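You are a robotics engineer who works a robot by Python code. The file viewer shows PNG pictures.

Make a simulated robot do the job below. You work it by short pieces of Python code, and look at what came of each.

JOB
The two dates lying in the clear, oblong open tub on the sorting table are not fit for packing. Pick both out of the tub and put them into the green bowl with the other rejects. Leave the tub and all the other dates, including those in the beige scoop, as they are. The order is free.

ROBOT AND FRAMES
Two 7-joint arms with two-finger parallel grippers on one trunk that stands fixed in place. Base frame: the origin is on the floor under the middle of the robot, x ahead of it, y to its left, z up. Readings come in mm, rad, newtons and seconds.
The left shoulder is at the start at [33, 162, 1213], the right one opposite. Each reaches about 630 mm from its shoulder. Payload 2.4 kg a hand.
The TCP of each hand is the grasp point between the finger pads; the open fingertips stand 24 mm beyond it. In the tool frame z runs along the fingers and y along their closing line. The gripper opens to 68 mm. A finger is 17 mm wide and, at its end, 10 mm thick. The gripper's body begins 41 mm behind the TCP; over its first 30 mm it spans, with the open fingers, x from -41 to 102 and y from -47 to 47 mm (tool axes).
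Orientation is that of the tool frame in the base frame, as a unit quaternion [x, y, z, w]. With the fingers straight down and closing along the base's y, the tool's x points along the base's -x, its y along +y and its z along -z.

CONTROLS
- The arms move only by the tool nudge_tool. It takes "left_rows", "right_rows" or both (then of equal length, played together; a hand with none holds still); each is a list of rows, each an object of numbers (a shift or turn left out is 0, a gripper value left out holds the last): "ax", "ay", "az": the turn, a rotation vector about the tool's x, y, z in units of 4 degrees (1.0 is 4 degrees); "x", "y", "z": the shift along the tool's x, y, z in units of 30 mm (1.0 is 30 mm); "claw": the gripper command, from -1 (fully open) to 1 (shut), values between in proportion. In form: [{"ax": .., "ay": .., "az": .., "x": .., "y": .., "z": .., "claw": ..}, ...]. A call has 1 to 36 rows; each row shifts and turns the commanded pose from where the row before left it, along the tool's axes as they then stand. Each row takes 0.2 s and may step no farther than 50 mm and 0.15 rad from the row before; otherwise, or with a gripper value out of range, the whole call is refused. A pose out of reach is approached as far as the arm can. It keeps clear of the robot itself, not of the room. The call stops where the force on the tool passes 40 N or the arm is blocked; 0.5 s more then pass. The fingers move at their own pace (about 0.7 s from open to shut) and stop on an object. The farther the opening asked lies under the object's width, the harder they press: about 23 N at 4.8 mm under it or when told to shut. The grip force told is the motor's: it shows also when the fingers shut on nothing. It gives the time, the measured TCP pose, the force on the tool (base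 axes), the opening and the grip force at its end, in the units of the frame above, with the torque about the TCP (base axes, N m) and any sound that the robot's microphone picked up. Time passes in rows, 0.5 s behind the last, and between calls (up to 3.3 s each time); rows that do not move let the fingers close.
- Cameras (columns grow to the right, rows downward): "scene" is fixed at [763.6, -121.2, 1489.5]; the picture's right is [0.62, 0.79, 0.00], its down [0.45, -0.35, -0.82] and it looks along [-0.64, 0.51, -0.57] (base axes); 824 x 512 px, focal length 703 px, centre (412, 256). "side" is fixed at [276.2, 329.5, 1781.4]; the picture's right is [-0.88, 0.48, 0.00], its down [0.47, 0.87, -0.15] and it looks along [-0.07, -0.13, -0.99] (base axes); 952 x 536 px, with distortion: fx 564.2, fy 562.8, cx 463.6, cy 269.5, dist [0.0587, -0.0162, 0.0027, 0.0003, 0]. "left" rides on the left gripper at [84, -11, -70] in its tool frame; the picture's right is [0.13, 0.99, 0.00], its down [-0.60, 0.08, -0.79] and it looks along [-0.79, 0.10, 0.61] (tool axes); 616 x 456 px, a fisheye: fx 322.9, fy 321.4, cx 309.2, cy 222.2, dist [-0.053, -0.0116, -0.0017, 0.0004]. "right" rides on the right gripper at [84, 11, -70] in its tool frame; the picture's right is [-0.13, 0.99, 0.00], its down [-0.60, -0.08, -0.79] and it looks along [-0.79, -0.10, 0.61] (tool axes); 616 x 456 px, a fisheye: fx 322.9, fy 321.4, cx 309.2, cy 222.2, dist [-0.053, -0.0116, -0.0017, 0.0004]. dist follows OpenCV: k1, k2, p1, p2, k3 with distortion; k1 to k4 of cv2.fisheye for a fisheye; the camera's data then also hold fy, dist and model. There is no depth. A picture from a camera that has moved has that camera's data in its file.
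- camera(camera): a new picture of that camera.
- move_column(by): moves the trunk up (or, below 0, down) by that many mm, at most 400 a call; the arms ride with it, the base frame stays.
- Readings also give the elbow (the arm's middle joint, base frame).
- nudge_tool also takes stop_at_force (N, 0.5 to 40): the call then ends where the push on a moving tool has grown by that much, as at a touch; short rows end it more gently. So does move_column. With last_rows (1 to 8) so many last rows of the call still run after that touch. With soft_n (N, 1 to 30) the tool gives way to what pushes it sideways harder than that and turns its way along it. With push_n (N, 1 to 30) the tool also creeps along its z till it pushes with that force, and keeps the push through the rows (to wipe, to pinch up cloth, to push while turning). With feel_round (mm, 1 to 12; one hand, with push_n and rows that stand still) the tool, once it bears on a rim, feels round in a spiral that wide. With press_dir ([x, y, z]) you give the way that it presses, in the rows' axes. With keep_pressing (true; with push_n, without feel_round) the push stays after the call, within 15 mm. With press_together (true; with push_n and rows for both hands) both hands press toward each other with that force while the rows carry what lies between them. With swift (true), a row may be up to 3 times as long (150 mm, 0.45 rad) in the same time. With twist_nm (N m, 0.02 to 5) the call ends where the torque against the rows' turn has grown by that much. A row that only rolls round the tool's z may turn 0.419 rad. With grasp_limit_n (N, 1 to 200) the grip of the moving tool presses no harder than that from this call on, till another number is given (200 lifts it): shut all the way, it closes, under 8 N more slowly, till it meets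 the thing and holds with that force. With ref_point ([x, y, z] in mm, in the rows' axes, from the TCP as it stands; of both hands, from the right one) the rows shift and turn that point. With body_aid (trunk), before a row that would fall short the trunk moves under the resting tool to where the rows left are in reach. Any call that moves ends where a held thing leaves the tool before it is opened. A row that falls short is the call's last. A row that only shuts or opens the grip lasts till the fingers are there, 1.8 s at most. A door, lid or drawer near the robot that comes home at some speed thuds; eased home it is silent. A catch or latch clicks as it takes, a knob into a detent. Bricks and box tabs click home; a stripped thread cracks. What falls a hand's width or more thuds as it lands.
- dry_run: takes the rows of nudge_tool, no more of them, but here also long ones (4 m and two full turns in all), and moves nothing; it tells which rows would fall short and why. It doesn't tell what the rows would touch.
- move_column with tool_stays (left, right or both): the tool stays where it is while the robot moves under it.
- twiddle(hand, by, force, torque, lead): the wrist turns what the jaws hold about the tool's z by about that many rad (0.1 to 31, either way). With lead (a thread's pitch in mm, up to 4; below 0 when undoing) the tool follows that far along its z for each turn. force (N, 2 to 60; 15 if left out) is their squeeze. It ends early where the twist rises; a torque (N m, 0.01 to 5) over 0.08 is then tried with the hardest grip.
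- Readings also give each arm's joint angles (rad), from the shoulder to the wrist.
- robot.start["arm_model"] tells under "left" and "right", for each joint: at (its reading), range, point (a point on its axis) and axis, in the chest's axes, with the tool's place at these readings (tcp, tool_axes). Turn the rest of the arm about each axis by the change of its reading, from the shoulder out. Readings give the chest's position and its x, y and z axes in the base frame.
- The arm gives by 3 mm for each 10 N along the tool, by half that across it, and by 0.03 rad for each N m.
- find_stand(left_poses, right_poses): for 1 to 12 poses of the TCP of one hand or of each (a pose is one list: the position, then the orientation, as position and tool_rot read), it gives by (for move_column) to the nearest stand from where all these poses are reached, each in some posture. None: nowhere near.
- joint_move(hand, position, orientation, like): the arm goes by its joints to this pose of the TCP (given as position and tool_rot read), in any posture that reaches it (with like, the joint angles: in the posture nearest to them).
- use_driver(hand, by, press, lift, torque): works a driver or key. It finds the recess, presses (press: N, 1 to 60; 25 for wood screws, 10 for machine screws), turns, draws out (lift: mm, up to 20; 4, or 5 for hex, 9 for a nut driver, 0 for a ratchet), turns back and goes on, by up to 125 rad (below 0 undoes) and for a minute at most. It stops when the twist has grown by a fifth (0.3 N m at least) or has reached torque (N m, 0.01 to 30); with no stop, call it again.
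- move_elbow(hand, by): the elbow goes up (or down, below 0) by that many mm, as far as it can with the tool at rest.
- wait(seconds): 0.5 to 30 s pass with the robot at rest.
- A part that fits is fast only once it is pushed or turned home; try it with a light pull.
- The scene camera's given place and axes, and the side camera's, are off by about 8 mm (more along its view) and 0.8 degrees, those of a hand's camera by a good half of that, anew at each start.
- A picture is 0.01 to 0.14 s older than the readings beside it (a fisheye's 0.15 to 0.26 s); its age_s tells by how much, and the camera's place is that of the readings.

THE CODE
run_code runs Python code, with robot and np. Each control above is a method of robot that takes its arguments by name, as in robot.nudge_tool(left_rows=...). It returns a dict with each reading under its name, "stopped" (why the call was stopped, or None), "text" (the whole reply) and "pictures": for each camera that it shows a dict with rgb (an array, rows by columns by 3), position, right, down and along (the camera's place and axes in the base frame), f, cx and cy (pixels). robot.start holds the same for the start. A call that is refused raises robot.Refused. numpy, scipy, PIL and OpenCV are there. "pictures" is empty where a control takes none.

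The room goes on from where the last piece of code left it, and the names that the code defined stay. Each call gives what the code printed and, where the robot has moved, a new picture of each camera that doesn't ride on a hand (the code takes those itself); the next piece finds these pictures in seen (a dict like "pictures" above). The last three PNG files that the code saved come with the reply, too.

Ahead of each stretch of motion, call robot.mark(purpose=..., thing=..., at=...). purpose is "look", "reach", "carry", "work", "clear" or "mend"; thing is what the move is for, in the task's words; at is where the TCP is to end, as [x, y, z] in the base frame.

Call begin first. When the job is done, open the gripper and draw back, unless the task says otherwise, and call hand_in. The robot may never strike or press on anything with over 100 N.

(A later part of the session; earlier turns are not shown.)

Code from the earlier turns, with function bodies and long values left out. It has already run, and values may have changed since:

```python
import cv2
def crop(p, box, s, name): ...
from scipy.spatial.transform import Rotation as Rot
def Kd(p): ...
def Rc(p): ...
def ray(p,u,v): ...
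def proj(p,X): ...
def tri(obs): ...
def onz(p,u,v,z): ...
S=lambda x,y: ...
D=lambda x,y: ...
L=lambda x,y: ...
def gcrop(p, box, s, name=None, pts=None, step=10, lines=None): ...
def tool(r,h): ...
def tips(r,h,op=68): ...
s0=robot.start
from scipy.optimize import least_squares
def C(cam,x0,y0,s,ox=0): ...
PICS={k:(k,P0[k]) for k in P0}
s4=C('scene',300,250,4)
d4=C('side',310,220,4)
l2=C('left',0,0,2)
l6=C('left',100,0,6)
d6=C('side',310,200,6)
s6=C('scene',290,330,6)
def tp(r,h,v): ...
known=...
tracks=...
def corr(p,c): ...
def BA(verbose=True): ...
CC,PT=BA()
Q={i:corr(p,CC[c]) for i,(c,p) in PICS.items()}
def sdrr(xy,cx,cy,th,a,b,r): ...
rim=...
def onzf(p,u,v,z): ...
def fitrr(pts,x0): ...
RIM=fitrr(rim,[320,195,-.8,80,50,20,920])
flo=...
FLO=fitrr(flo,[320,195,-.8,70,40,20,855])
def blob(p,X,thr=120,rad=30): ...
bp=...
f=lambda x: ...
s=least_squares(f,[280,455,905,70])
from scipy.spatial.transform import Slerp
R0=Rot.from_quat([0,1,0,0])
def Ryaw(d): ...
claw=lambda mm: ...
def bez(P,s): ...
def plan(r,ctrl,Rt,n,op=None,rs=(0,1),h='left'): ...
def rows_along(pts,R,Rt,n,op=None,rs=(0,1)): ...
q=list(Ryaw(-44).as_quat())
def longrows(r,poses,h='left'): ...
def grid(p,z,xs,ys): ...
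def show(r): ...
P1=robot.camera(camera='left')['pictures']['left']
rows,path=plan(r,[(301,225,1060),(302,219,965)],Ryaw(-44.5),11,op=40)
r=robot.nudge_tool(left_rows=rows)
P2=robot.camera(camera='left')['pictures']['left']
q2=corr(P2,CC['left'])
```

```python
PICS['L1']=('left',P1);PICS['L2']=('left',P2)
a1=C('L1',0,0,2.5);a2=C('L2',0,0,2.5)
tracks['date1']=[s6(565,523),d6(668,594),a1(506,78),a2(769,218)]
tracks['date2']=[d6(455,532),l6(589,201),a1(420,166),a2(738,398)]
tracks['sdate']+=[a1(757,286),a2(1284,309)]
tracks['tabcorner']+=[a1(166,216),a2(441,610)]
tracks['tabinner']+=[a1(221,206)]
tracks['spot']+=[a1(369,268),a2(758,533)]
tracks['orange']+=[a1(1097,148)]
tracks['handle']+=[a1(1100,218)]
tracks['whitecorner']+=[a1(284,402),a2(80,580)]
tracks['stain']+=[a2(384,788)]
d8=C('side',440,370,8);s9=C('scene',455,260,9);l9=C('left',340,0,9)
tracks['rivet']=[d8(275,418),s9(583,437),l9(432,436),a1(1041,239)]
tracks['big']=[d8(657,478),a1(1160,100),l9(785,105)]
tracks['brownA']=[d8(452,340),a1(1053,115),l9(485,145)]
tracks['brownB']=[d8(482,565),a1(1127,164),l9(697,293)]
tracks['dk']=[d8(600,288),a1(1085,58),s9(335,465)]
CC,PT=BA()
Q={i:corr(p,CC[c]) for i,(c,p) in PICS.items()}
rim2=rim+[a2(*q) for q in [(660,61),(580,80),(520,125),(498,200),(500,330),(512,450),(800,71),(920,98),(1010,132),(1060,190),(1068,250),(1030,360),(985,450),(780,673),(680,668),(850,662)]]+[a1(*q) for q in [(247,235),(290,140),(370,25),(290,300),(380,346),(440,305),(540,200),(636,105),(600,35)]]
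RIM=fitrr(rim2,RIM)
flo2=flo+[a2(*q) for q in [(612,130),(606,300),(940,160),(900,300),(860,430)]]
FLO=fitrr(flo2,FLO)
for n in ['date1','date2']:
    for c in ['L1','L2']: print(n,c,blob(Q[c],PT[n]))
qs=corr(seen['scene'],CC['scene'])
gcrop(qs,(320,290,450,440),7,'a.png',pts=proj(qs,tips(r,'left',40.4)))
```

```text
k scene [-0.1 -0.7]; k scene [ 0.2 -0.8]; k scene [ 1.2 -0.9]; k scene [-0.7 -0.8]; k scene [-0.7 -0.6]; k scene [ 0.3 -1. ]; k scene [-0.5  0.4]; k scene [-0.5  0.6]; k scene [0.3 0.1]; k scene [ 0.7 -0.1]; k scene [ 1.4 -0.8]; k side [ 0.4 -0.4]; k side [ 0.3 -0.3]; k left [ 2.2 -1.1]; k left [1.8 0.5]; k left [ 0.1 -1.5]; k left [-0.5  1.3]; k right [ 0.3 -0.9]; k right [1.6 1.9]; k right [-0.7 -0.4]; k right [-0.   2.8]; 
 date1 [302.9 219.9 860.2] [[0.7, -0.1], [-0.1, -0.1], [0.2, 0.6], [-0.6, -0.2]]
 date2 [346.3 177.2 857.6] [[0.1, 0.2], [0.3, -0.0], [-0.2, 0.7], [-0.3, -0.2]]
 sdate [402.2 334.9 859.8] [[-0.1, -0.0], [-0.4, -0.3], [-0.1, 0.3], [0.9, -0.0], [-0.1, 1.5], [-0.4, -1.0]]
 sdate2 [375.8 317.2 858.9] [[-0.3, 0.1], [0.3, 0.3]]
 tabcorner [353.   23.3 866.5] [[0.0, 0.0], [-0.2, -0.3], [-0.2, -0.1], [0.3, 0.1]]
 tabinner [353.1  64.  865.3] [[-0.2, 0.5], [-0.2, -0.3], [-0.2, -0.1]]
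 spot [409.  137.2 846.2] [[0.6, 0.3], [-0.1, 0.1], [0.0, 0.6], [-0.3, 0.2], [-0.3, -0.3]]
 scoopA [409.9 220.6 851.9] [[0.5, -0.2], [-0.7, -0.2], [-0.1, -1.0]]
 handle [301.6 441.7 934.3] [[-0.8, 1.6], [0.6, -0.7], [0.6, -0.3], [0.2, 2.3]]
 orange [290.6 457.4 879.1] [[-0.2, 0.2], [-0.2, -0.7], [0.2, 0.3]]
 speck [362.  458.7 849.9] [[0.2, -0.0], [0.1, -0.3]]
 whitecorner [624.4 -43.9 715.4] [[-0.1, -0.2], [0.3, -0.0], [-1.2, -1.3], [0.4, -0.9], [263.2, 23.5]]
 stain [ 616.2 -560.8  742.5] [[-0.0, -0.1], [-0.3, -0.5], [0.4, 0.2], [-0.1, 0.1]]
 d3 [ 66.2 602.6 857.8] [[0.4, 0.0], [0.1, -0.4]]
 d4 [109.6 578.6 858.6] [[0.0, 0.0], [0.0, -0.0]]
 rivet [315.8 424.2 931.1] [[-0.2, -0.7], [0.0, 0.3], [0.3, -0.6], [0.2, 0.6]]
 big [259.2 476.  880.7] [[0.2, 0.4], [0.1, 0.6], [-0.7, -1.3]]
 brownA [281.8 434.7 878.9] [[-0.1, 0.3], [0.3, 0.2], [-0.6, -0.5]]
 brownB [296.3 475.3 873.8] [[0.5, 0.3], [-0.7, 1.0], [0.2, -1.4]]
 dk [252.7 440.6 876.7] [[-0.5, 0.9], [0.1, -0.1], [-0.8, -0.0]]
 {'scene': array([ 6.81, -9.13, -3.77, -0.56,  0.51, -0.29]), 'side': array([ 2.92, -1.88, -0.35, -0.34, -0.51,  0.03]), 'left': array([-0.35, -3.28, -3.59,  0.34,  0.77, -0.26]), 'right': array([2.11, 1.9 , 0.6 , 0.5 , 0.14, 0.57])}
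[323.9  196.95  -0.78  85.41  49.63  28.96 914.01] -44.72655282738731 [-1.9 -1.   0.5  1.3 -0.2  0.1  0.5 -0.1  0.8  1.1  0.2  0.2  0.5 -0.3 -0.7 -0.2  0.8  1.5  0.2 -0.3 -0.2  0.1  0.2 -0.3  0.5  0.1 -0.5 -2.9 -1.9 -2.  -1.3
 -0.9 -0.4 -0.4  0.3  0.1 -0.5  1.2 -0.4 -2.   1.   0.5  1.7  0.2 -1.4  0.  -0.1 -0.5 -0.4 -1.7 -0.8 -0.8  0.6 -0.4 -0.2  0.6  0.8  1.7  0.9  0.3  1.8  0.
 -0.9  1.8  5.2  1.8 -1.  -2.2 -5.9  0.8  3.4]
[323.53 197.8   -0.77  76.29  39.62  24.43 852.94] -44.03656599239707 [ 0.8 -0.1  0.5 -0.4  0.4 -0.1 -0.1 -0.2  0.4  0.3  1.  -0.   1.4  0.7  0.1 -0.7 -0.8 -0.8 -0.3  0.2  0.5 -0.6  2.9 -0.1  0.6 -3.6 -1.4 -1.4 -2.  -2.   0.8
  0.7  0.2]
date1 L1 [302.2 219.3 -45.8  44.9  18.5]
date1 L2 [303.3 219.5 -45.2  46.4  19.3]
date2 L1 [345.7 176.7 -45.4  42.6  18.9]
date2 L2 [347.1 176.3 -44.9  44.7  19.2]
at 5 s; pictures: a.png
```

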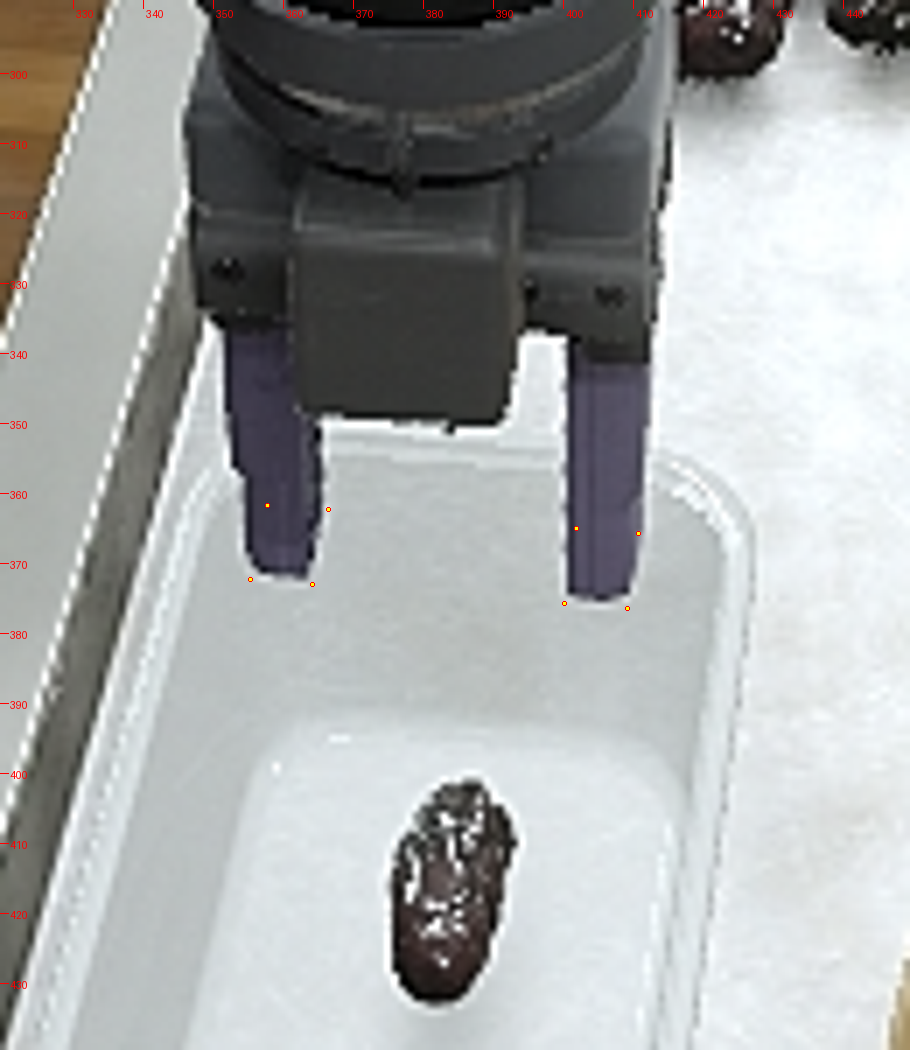

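```python
tracks['whitecorner']=tracks['whitecorner'][:-1]
hd=tracks.pop('handle')
s7=C('scene',320,290,7)
known+=[(tp(r,'left',[-8.5,-20.2,24]),s7(309,579),.8),(tp(r,'left',[-8.5,20.2,24]),s7(566,598),.8),
(tp(r,'left',[8.5,-20.2,24]),a2(635,381),2),(tp(r,'left',[8.5,20.2,24]),a2(898,408),2)]
CC,PT=BA()
Q={i:corr(p,CC[c]) for i,(c,p) in PICS.items()}
RIM=fitrr(rim2,RIM);FLO=fitrr(flo2,FLO)
for n in ['date1','date2']:
    for c in ['L1','L2']: print(n,c,blob(Q[c],np.r_[PT[n][:2],859]))
print(tri([(Q[i],u,v) for i,u,v in hd]))
gcrop(Q['L1'],(370,0,520,125),8,'a.png')
gcrop(Q['L2'],(190,10,440,280),4,'b.png')
```

```text
k scene [-0.2 -0.7]; k scene [ 0.1 -0.8]; k scene [ 1.1 -0.9]; k scene [-0.9 -0.8]; k scene [-0.9 -0.6]; k scene [ 0.1 -0.9]; k scene [-0.2  0.1]; k scene [-0.2  0.3]; k scene [ 0.6 -0.2]; k scene [ 1.3 -0.5]; k scene [ 1.9 -1.2]; k side [ 0.8 -0.4]; k side [ 0.7 -0.3]; k left [ 0.6 -2.3]; k left [ 0.3 -0.5]; k left [-0.2 -2.4]; k left [-0.8  0.7]; k right [ 0.2 -1. ]; k right [1.5 1.9]; k right [-0.6 -0.3]; k right [0.1 2.8]; k scene [0.4 0.3]; k scene [-0.4  0.3]; k L2 [1.6 1.6]; k L2 [0.1 1.5]; 
 date1 [303.7 219.5 860. ] [[0.6, -0.0], [-0.0, -0.2], [0.2, 0.5], [-0.4, -0.2]]
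 date2 [347.4 176.5 856.8] [[0.0, 0.1], [0.4, -0.1], [-0.2, 0.6], [-0.2, -0.2]]
 sdate [403.1 334.4 859.3] [[-0.4, 0.3], [-0.3, -0.3], [0.1, 0.1], [0.7, -0.0], [-0.2, 1.4], [-0.0, -0.7]]
 sdate2 [376.9 316.6 859.1] [[-0.4, 0.1], [0.4, 0.4]]
 tabcorner [353.7  22.7 866.6] [[-0.1, -0.1], [0.0, -0.4], [-0.1, -0.2], [0.3, 0.2]]
 tabinner [353.9  63.6 865.9] [[-0.3, 0.5], [-0.1, -0.3], [-0.3, -0.1]]
 spot [409.8 136.7 846.2] [[0.7, 0.3], [0.1, -0.1], [-0.2, 0.5], [-0.2, 0.0], [-0.1, 0.0]]
 scoopA [411.  220.1 852.2] [[0.4, -0.2], [-0.8, -0.2], [-0.0, -0.9]]
 orange [291.8 457.1 878.3] [[-0.1, 0.2], [-0.1, -0.7], [0.0, 0.3]]
 speck [363.4 458.2 850.3] [[0.2, -0.0], [0.1, -0.2]]
 whitecorner [622.8 -41.9 722.8] [[0.0, -0.1], [0.3, 0.7], [-0.3, -0.8], [0.1, 0.3]]
 stain [ 615.9 -560.1  744.9] [[-0.1, -0.0], [0.0, -0.7], [0.1, 0.1], [0.1, 0.3]]
 d3 [ 67.9 602.1 857.9] [[0.5, 0.0], [0.1, -0.4]]
 d4 [111.3 578.1 858.7] [[0.1, 0.0], [0.0, -0.1]]
 rivet [316.8 423.9 931.1] [[-0.0, -0.7], [-0.1, 0.5], [0.5, -0.6], [0.1, 0.7]]
 big [260.5 475.7 879.9] [[0.2, 0.4], [0.0, 0.7], [-0.5, -1.2]]
 brownA [283.  434.4 878.2] [[-0.0, 0.2], [0.2, 0.2], [-0.4, -0.5]]
 brownB [297.6 475.  872.8] [[0.5, 0.2], [-0.8, 1.0], [0.4, -1.4]]
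 dk [253.9 440.1 876.7] [[-0.4, 0.8], [0.1, -0.0], [-0.9, 0.0]]
 {'scene': array([ 6.23, -9.99, -4.98, -0.65,  0.57, -0.32]), 'side': array([ 3.13, -1.48,  0.17, -0.34, -0.59,  0.11]), 'left': array([ 0.49, -3.11, -2.53,  0.32,  0.59, -0.38]), 'right': array([2.13, 1.5 , 0.67, 0.33, 0.13, 0.55])}
[324.74 196.62  -0.78  85.41  49.63  28.96 913.85] -44.77790580267005 [-1.9 -0.8  0.6  1.5 -0.1  0.1  0.6 -0.   0.7  1.   0.   0.   0.4 -0.4 -0.7 -0.1  0.9  1.5  0.3 -0.2 -0.3  0.1  0.1 -0.5  0.4  0.  -0.6 -2.8 -1.9 -2.  -1.2
 -0.8 -0.3 -0.4  0.3  0.5 -0.4  1.3  0.  -1.5  1.3  0.6  1.7  0.2 -1.4 -0.1 -0.1 -0.6 -0.5 -1.8 -0.9 -0.9  0.6 -0.4 -0.2  0.5  0.7  1.6  0.8 -0.1  1.5 -0.4
 -0.9  1.6  5.   2.1 -0.7 -2.  -5.7  1.1  3.6]
[324.56 197.27  -0.77  76.24  39.48  24.04 853.07] -44.08590452513247 [ 0.7 -0.1  0.5 -0.3  0.3 -0.  -0.  -0.3  0.4  0.3  1.   0.2  1.2  0.7  0.  -0.7 -1.1 -0.9 -0.5  0.3  0.7 -0.4  3.2  0.1  0.6 -3.6 -1.4 -1.5 -1.8 -1.8  0.6
  0.5  0. ]
date1 L1 [303.6 218.7 -45.8  45.2  18.5]
date1 L2 [304.5 218.7 -45.3  46.6  19.4]
date2 L1 [346.  177.  -45.5  42.5  18.8]
date2 L2 [346.7 176.8 -45.   44.3  19. ]
(array([302.6, 441.3, 935. ]), [2.0, 1.5, 1.2, 2.5])
at 5 s; pictures: a.png, b.png
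```

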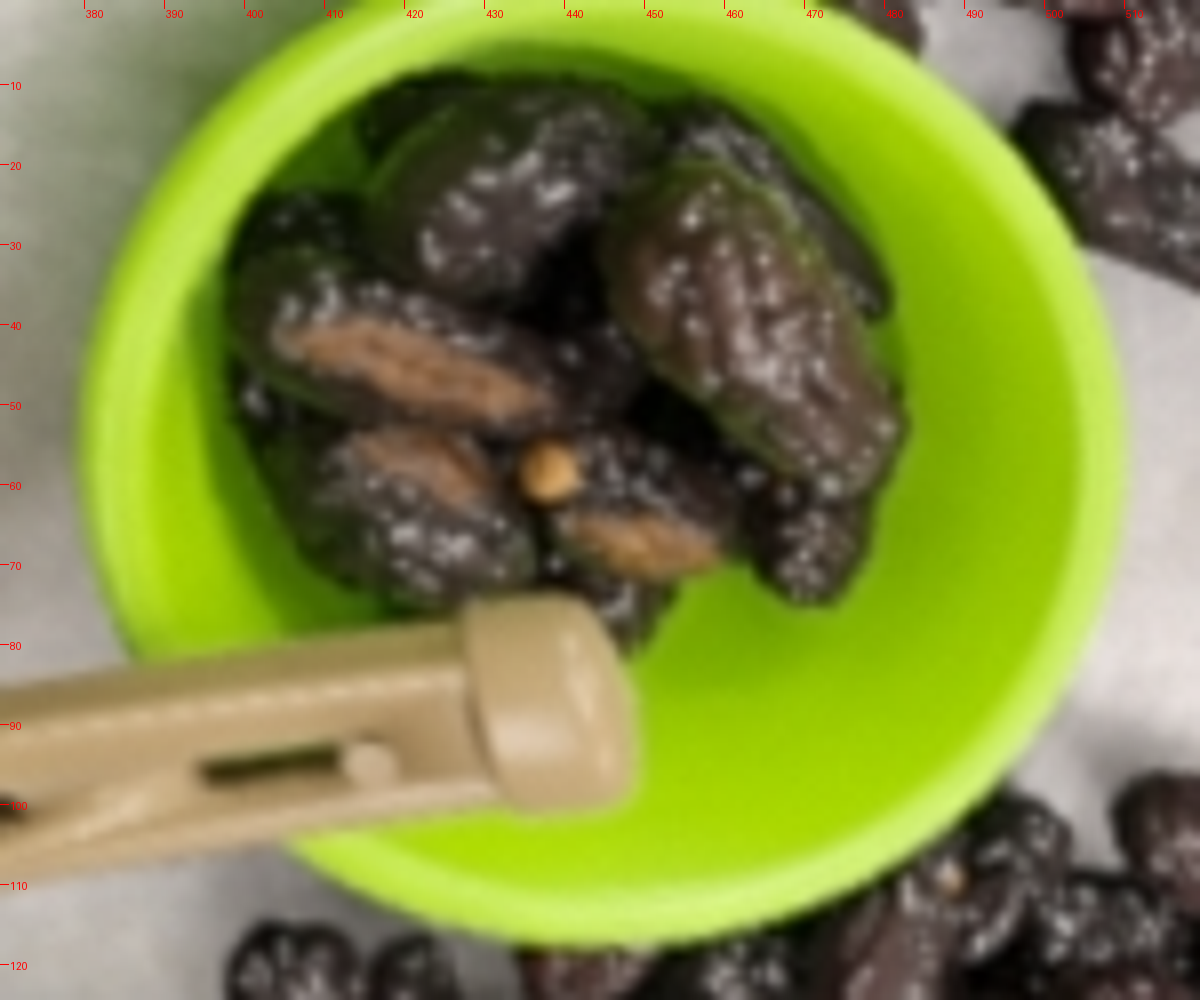

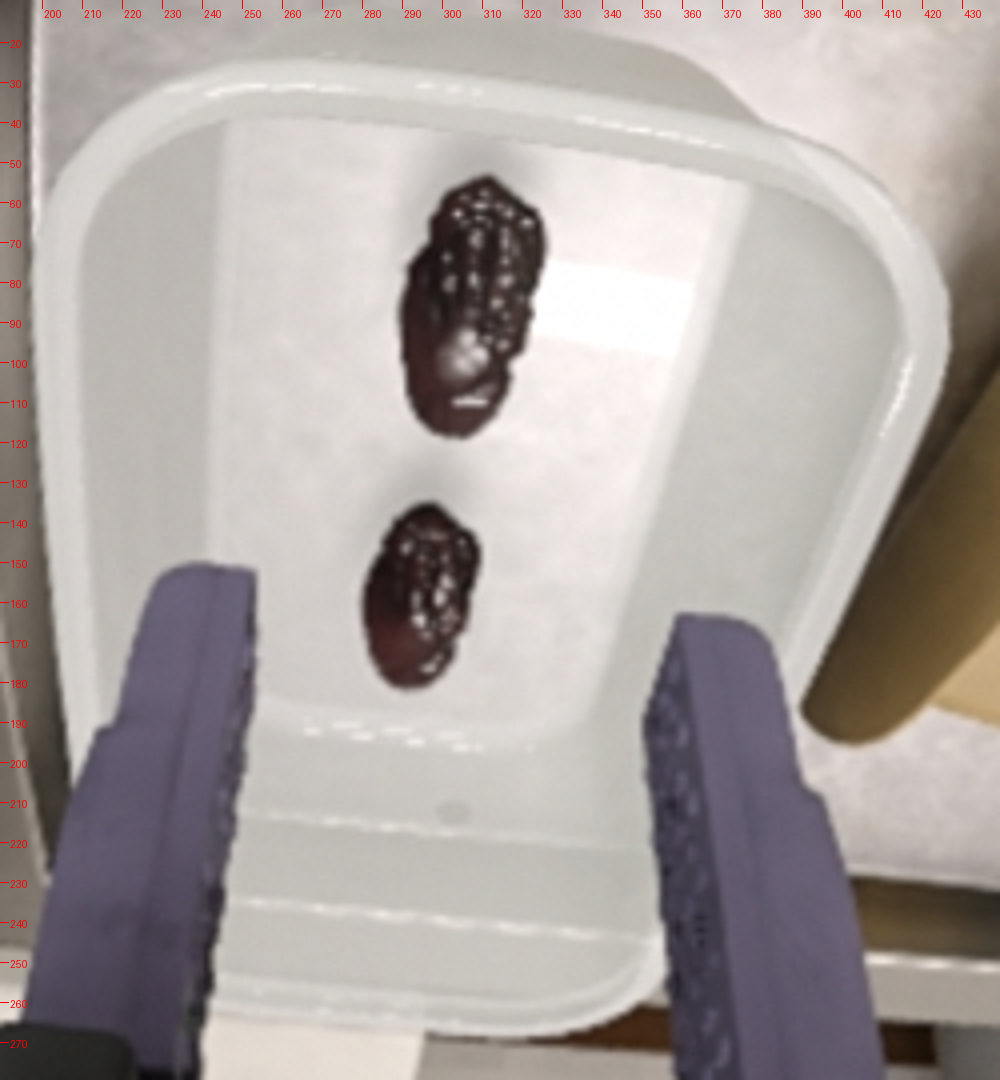

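```python
def now():
    c=robot.camera(camera='left')
    if 'left_position' in c: return c
    return r
c=robot.camera(camera='left');print(c['text'])
cur=now()
robot.mark(purpose='reach',thing='first date in the clear tub',at=[303.7,219.2,877])
rows,_=plan(cur,[(303.7,219.2,893)],Ryaw(-45),6)
r=robot.nudge_tool(left_rows=rows);show(r)
assert r['stopped'] is None
rows,_=plan(r,[(303.7,219.2,877)],Ryaw(-45),3)
r=robot.nudge_tool(left_rows=rows,stop_at_force=3);show(r)
P3=robot.camera(camera='left')['pictures']['left']
q3=corr(P3,CC['left'])
gcrop(q3,(100,0,520,340),3,'a.png',pts=proj(q3,[PT['date1'],PT['date2']]),step=50)
```

```text
taken
{'t': 6.7, 'stopped': None, 'left_position': [301.9, 217.4, 894.5], 'left_tool_rot': [0.385, 0.923, -0.002, -0.003], 'left_wrist_force': [-0.6, 0.1, -0.5], 'left_opening': 40.4, 'left_finger_force': 0.1, 'left_joint angles': [-0.651, 2.203, 0.419, 2.189, 1.719, -0.969, 0.147], 'right_position': [393.8, 9.1, 1026.9]}
left joints allow a turn about the tool's z of: [3.142, -2.967]
{'t': 7.8, 'stopped': None, 'left_position': [303.8, 220.7, 878.6], 'left_tool_rot': [0.385, 0.923, 0.0, 0.002], 'left_wrist_force': [0.2, -0.6, 0.2], 'left_opening': 40.4, 'left_finger_force': 0.2, 'left_joint angles': [-0.709, 2.215, 0.408, 2.176, 1.658, -0.915, 0.178], 'right_position': [393.9, 9.1, 1026.9]}
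left joints allow a turn about the tool's z of: [3.142, -2.967]
at 8 s; pictures: scene, side, a.png
```

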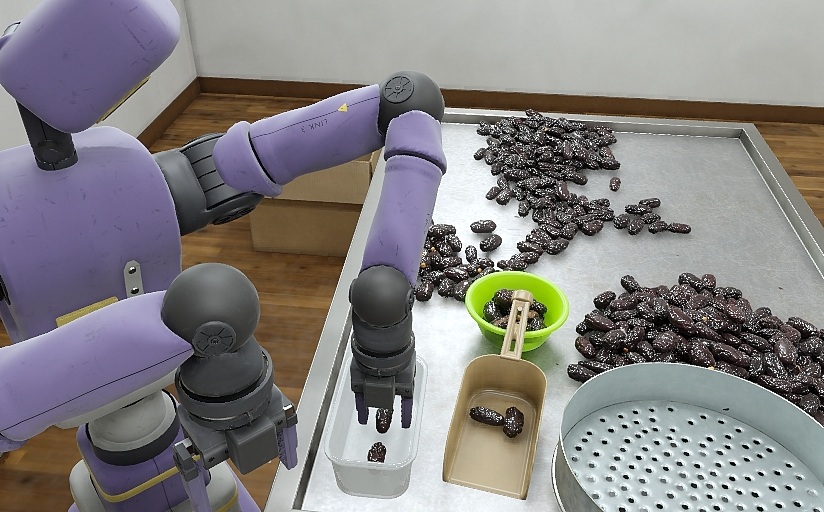

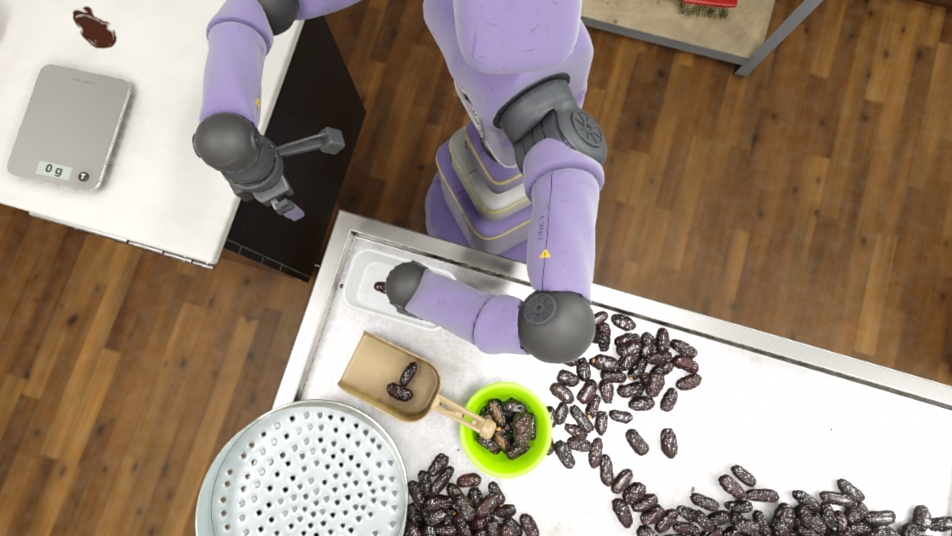

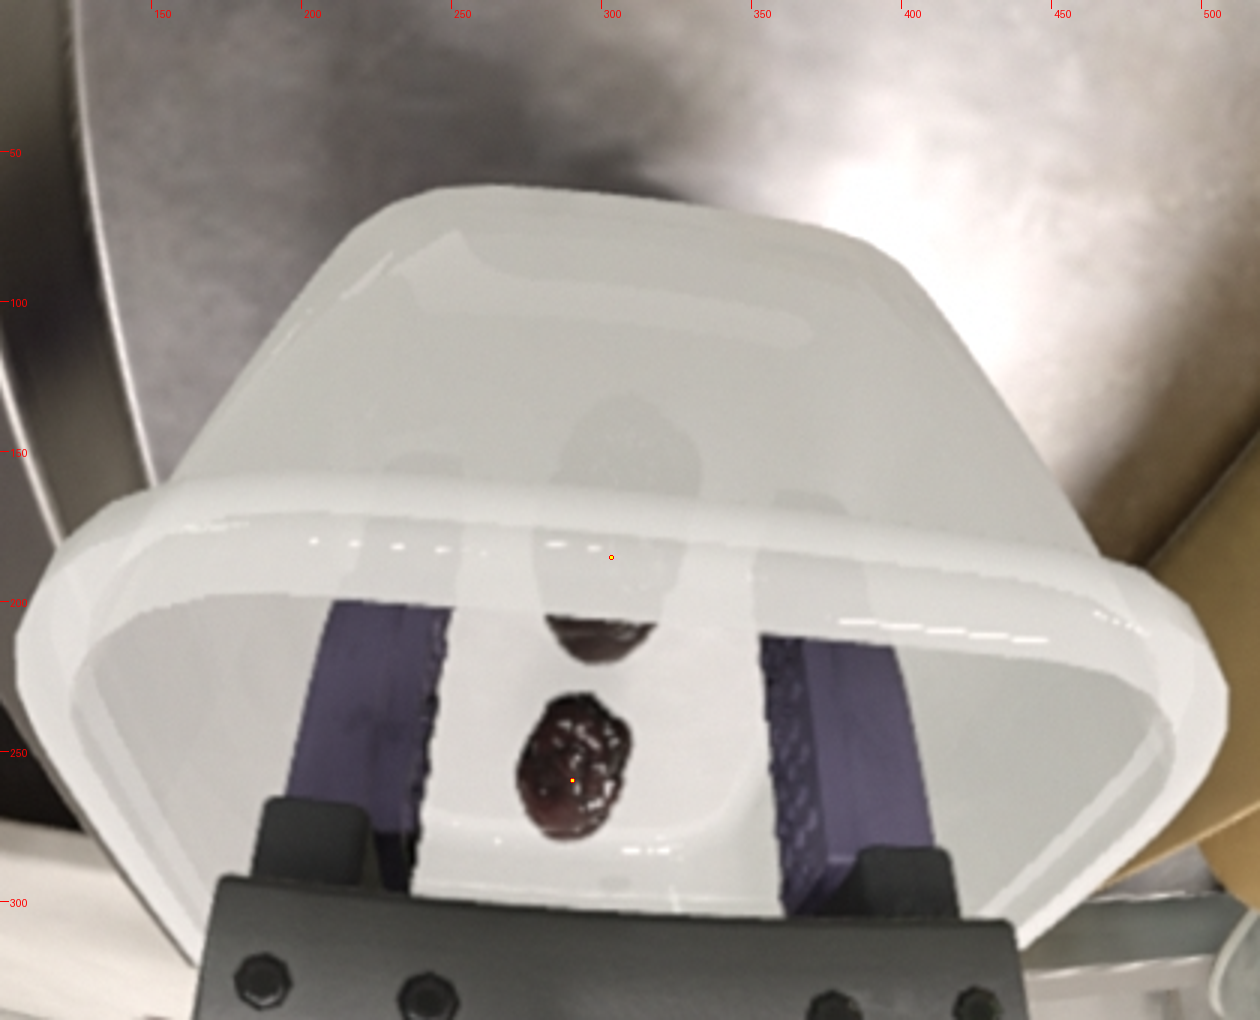

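```python
r=robot.nudge_tool(left_rows=[{'claw':1}],grasp_limit_n=12);show(r)
PICS['L3']=('left',P3)
a3=C('L3',100,0,3)
Q={i:corr(p,CC[c]) for i,(c,p) in PICS.items()}
print(tri([(Q[i],u,v) for i,u,v in tracks['date2']+[a3(574,766)]]),tri([(Q[i],u,v) for i,u,v in tracks['date1']+[a3(614,530)]]))
a8=C('L1',370,0,8)
bp2=bp+[a8(*q) for q in [(78,450),(130,230),(300,45),(130,660),(300,850),(600,948),(900,870),(1080,650),(1128,450),(1050,190),(880,30)]]
f=lambda x: np.linalg.norm(np.array([onzf(Q[i],u,v,x[2])[:2] for i,u,v in bp2])-x[:2],axis=1)-x[3]
s=least_squares(f,[280,455,905,70]);BOWL=s.x;print('bowl',s.x.round(1),f(s.x).round(1))
rows,path=plan(r,[(304,220,1010),(298,250,1020),(280,440,1015),(288,483,1010),(288,483,975)],Ryaw(-45),17)
print(path.round(0),np.linalg.norm(np.diff(path,axis=0),axis=1).max())
print(robot.dry_run(left_rows=rows+[{'z':2.2}])['text'])
```

```text
{'t': 9.4, 'stopped': None, 'left_position': [302.3, 220.3, 878.5], 'left_tool_rot': [0.383, 0.924, 0.0, 0.001], 'left_wrist_force': [0.5, -0.5, 0.3], 'left_opening': 15.2, 'left_finger_force': 10.1, 'left_joint angles': [-0.705, 2.21, 0.407, 2.175, 1.663, -0.916, 0.169], 'right_position': [393.9, 9.3, 1026.8]}
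left joints allow a turn about the tool's z of: [3.142, -2.967]
(array([348.2, 175.6, 854. ]), [0.8, 0.6, 0.2, 1.1, 0.9]) (array([303.4, 219.6, 858.3]), [1.1, 0.5, 0.8, 1.3, 2.2])
bowl [281.6 458.5 902.7  69.6] [-0.3 -0.9 -1.4  0.5  3.3  0.1 -0.8 -0.8  0.1  1.2 -0.7  0.   0.7  0.8  0.2 -0.7 -0.2 -0.5 -0.8 -2.2 -0.   0.3 -0.5 -0.5 -0.1  0.9  1.5  1.1 -0.3 -1.6 -0.7
  0.8 -1.2  0.1  1.3  1.4]
[[ 302.  220.  882.]
 [ 302.  220.  892.]
 [ 303.  221.  909.]
 [ 302.  224.  929.]
 [ 302.  230.  953.]
 [ 300.  246.  977.]
 [ 298.  270.  993.]
 [ 295.  300. 1003.]
 [ 293.  332. 1008.]
 [ 291.  364. 1010.]
 [ 289.  394. 1010.]
 [ 288.  422. 1008.]
 [ 287.  446. 1004.]
 [ 287.  466.  998.]
 [ 288.  479.  988.]
 [ 288.  483.  979.]
 [ 288.  483.  975.]] 32.07917485024311
every row is in reach
at 9 s; pictures: scene, side
```

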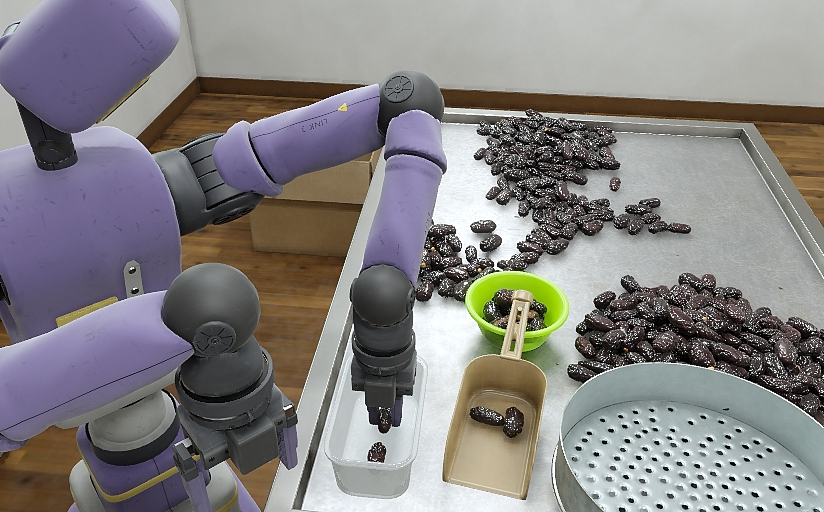

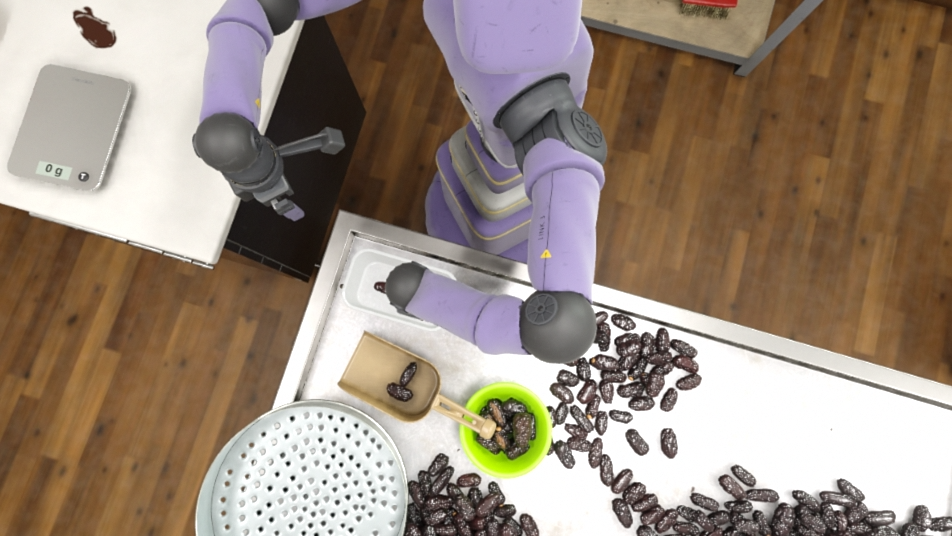

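```python
robot.mark(purpose='carry',thing='first date to the green bowl',at=[287,482,915])
rows,path=plan(r,[(303,220,1010),(298,245,1020),(280,440,1015),(287,482,1010),(287,482,975)],Ryaw(-45),17)
r=robot.nudge_tool(left_rows=rows);show(r)
P4=robot.camera(camera='left')['pictures']['left']
q4=corr(P4,CC['left'])
circ=[[BOWL[0]+BOWL[3]*np.cos(a),BOWL[1]+BOWL[3]*np.sin(a),BOWL[2]] for a in np.linspace(0,2*np.pi,60)]
gcrop(q4,(100,0,520,340),3,'a.png',pts=proj(q4,[PT[n] for n in ['orange','big','dk','brownA','brownB','rivet']]),step=50,lines=[proj(q4,circ)])
ps=robot.camera(camera='scene')['pictures']['scene']
gcrop(ps,(440,190,600,370),6,'b.png')
```

```text
{'t': 13.3, 'stopped': None, 'left_position': [289.8, 480.5, 976.0], 'left_tool_rot': [0.382, 0.924, 0.003, 0.002], 'left_wrist_force': [0.5, 0.0, -0.3], 'left_opening': 15.2, 'left_finger_force': 11.0, 'left_joint angles': [0.01, 1.696, 0.152, 1.304, 1.676, -1.642, -1.031], 'right_position': [393.8, 9.1, 1026.9]}
left joints allow a turn about the tool's z of: [1.92, -4.014]
at 13 s; pictures: scene, side, a.png, b.png
```

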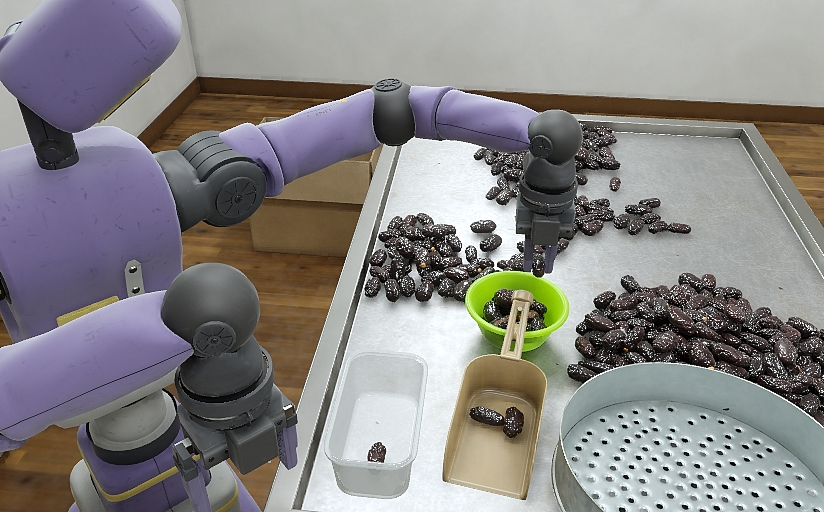

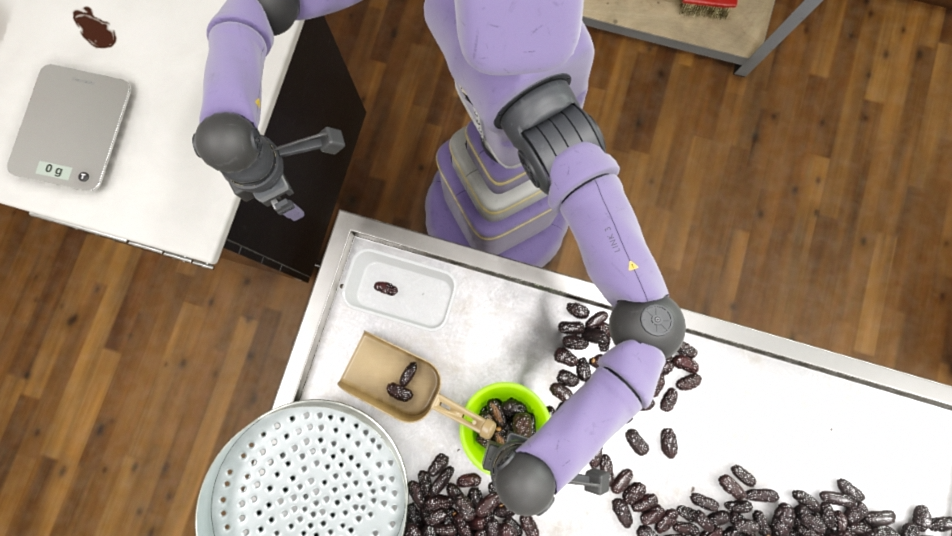

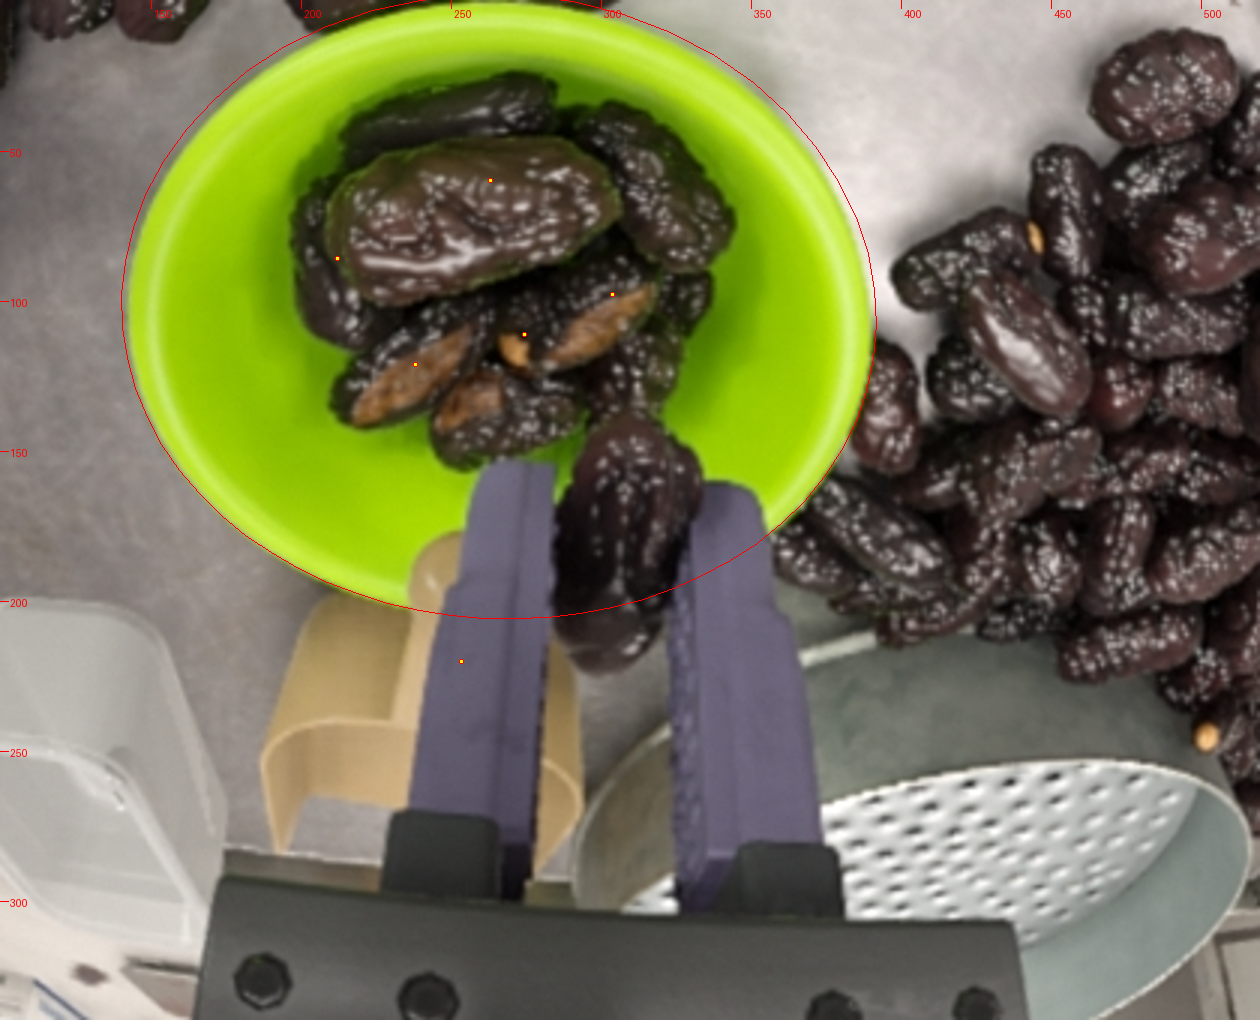

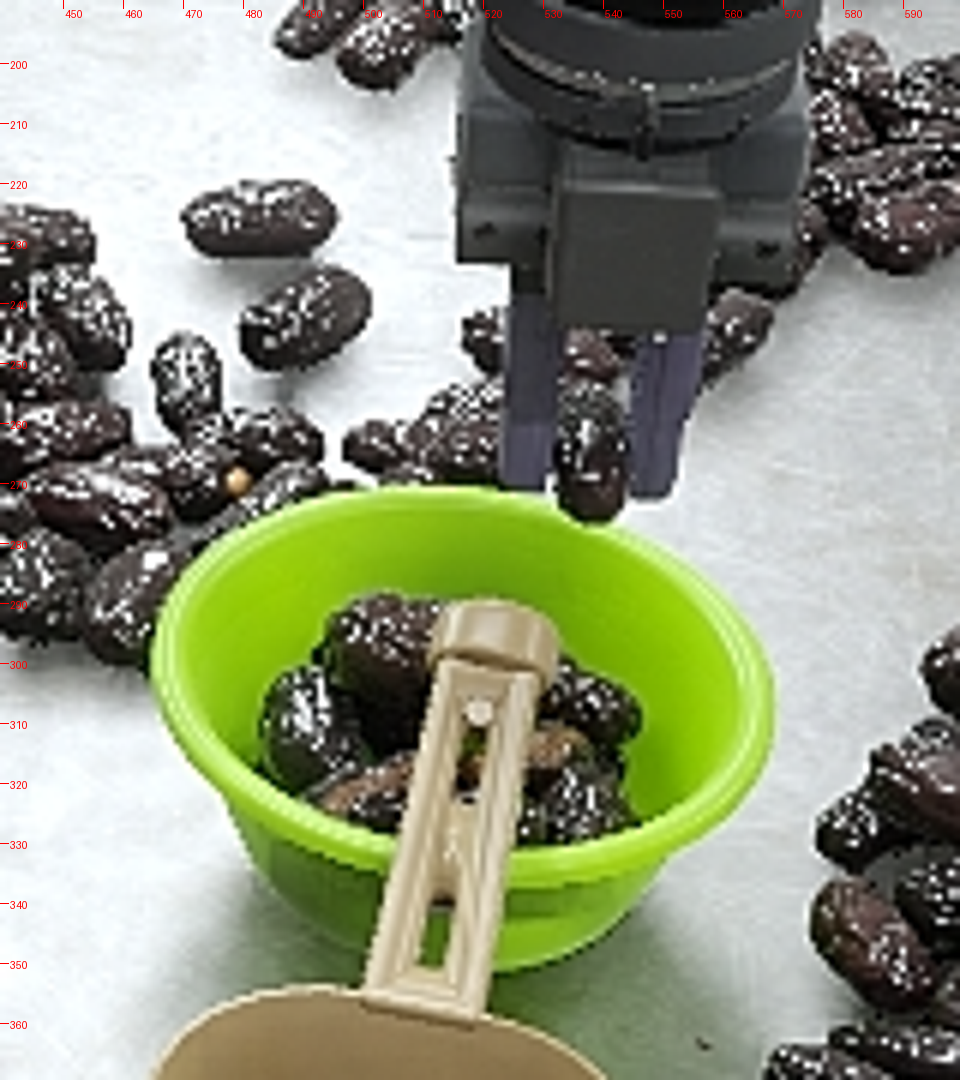

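```python
PICS['L4']=('left',P4);a4=C('L4',100,0,3)
Q={i:corr(p,CC[c]) for i,(c,p) in PICS.items()}
T=lambda o:tri([(Q[i],u,v) for i,u,v in o])
uv=lambda X:np.round([(X[0]-BOWL[0])*-.707+(X[1]-BOWL[1])*.707,(X[0]-BOWL[0])*.707+(X[1]-BOWL[1])*.707],1)
for n,q_ in dict(big=(470,218),orange=(517,350),brownB=(600,328),brownA=(412,378)).items():
    X,e=T(tracks[n]+[a4(*q_)]);print(n,X,e,uv(X))
X,e=T([a4(665,188),d8(610,660),a8(810,520)]);print('side date',X,e,uv(X))
for z in (880,885):
    print('big ends',uv(onzf(Q['L4'],*a4(327,235)[1:],z)),uv(onzf(Q['L4'],*a4(622,205)[1:],z)))
print('handle tip',uv(onzf(Q['L4'],*a4(455,530)[1:],932)),uv(onzf(Q['side'],*d8(440,490)[1:],936)),uv(onzf(Q['side'],*d8(375,550)[1:],936)),uv(onzf(Q['side'],*d8(440,415)[1:],936)))
print(uv(r['left_position']))
```

```text
big [260.2 472.2 889.3] [1.4, 2.8, 1.0, 1.5] [24.8 -5.4]
orange [291.4 455.8 882.5] [0.6, 0.5, 1.3, 0.6] [-8.8  5. ]
brownB [297.  471.9 881.2] [1.4, 3.4, 0.9, 1.6] [-1.4 20.4]
brownA [282.8 433.6 881.5] [0.2, 1.1, 0.6, 0.8] [-18.5 -16.7]
side date [285.1 499.  873.8] [1.8, 2.0, 1.7] [26.2 31.1]
big ends [ 13.7 -33.7] [24.4 21.5]
big ends [ 16.3 -32.3] [26.6 21.2]
handle tip [-13.2  -0.9] [-17.2   4.2] [-25.5  17.6] [-20.8  -8.3]
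[ 9.8 21.4]
at 13 s; pictures: none, as the robot has not moved
```

```python
robot.mark(purpose='carry',thing='first date into the green bowl',at=[290.5,484.5,914])
p=np.array(r['left_position']);R=Rot.from_quat(r['left_tool_rot'])
way=[(290.5,484.5,960),(290.5,484.5,945),(290.5,484.5,930),(290.5,484.5,920),(290.5,484.5,916),(290.5,484.5,914)]
rows=longrows(r,[(w,R) for w in way])
r=robot.nudge_tool(left_rows=rows,stop_at_force=2.5);show(r)
P5=robot.camera(camera='left')['pictures']['left']
gcrop(P5,(100,0,520,340),3,'a.png',step=50)
ps=robot.camera(camera='scene')['pictures']['scene']
gcrop(ps,(440,190,600,370),6,'b.png')
```

```text
{'t': 16.3, 'stopped': "stopped in row 5 (left hand): the force on the tool changed by as much as was asked; the commanded pose now lies on the row's line, as far along as the tool got", 'left_position': [289.1, 487.1, 920.8], 'left_tool_rot': [0.383, 0.924, 0.002, 0.001], 'left_wrist_force': [-0.2, 0.3, 0.6], 'left_opening': 15.1, 'left_finger_force': 10.7, 'left_joint angles': [-0.157, 1.658, 0.138, 1.292, 1.686, -1.457, -1.052], 'right_position': [393.8, 9.5, 1026.9]}
left joints allow a turn about the tool's z of: [1.92, -4.538]
stopped in row 5 (left hand): the force on the tool changed by as much as was asked; the commanded pose now lies on the row's line, as far along as the tool got
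at 16 s; pictures: scene, side, a.png, b.png
```

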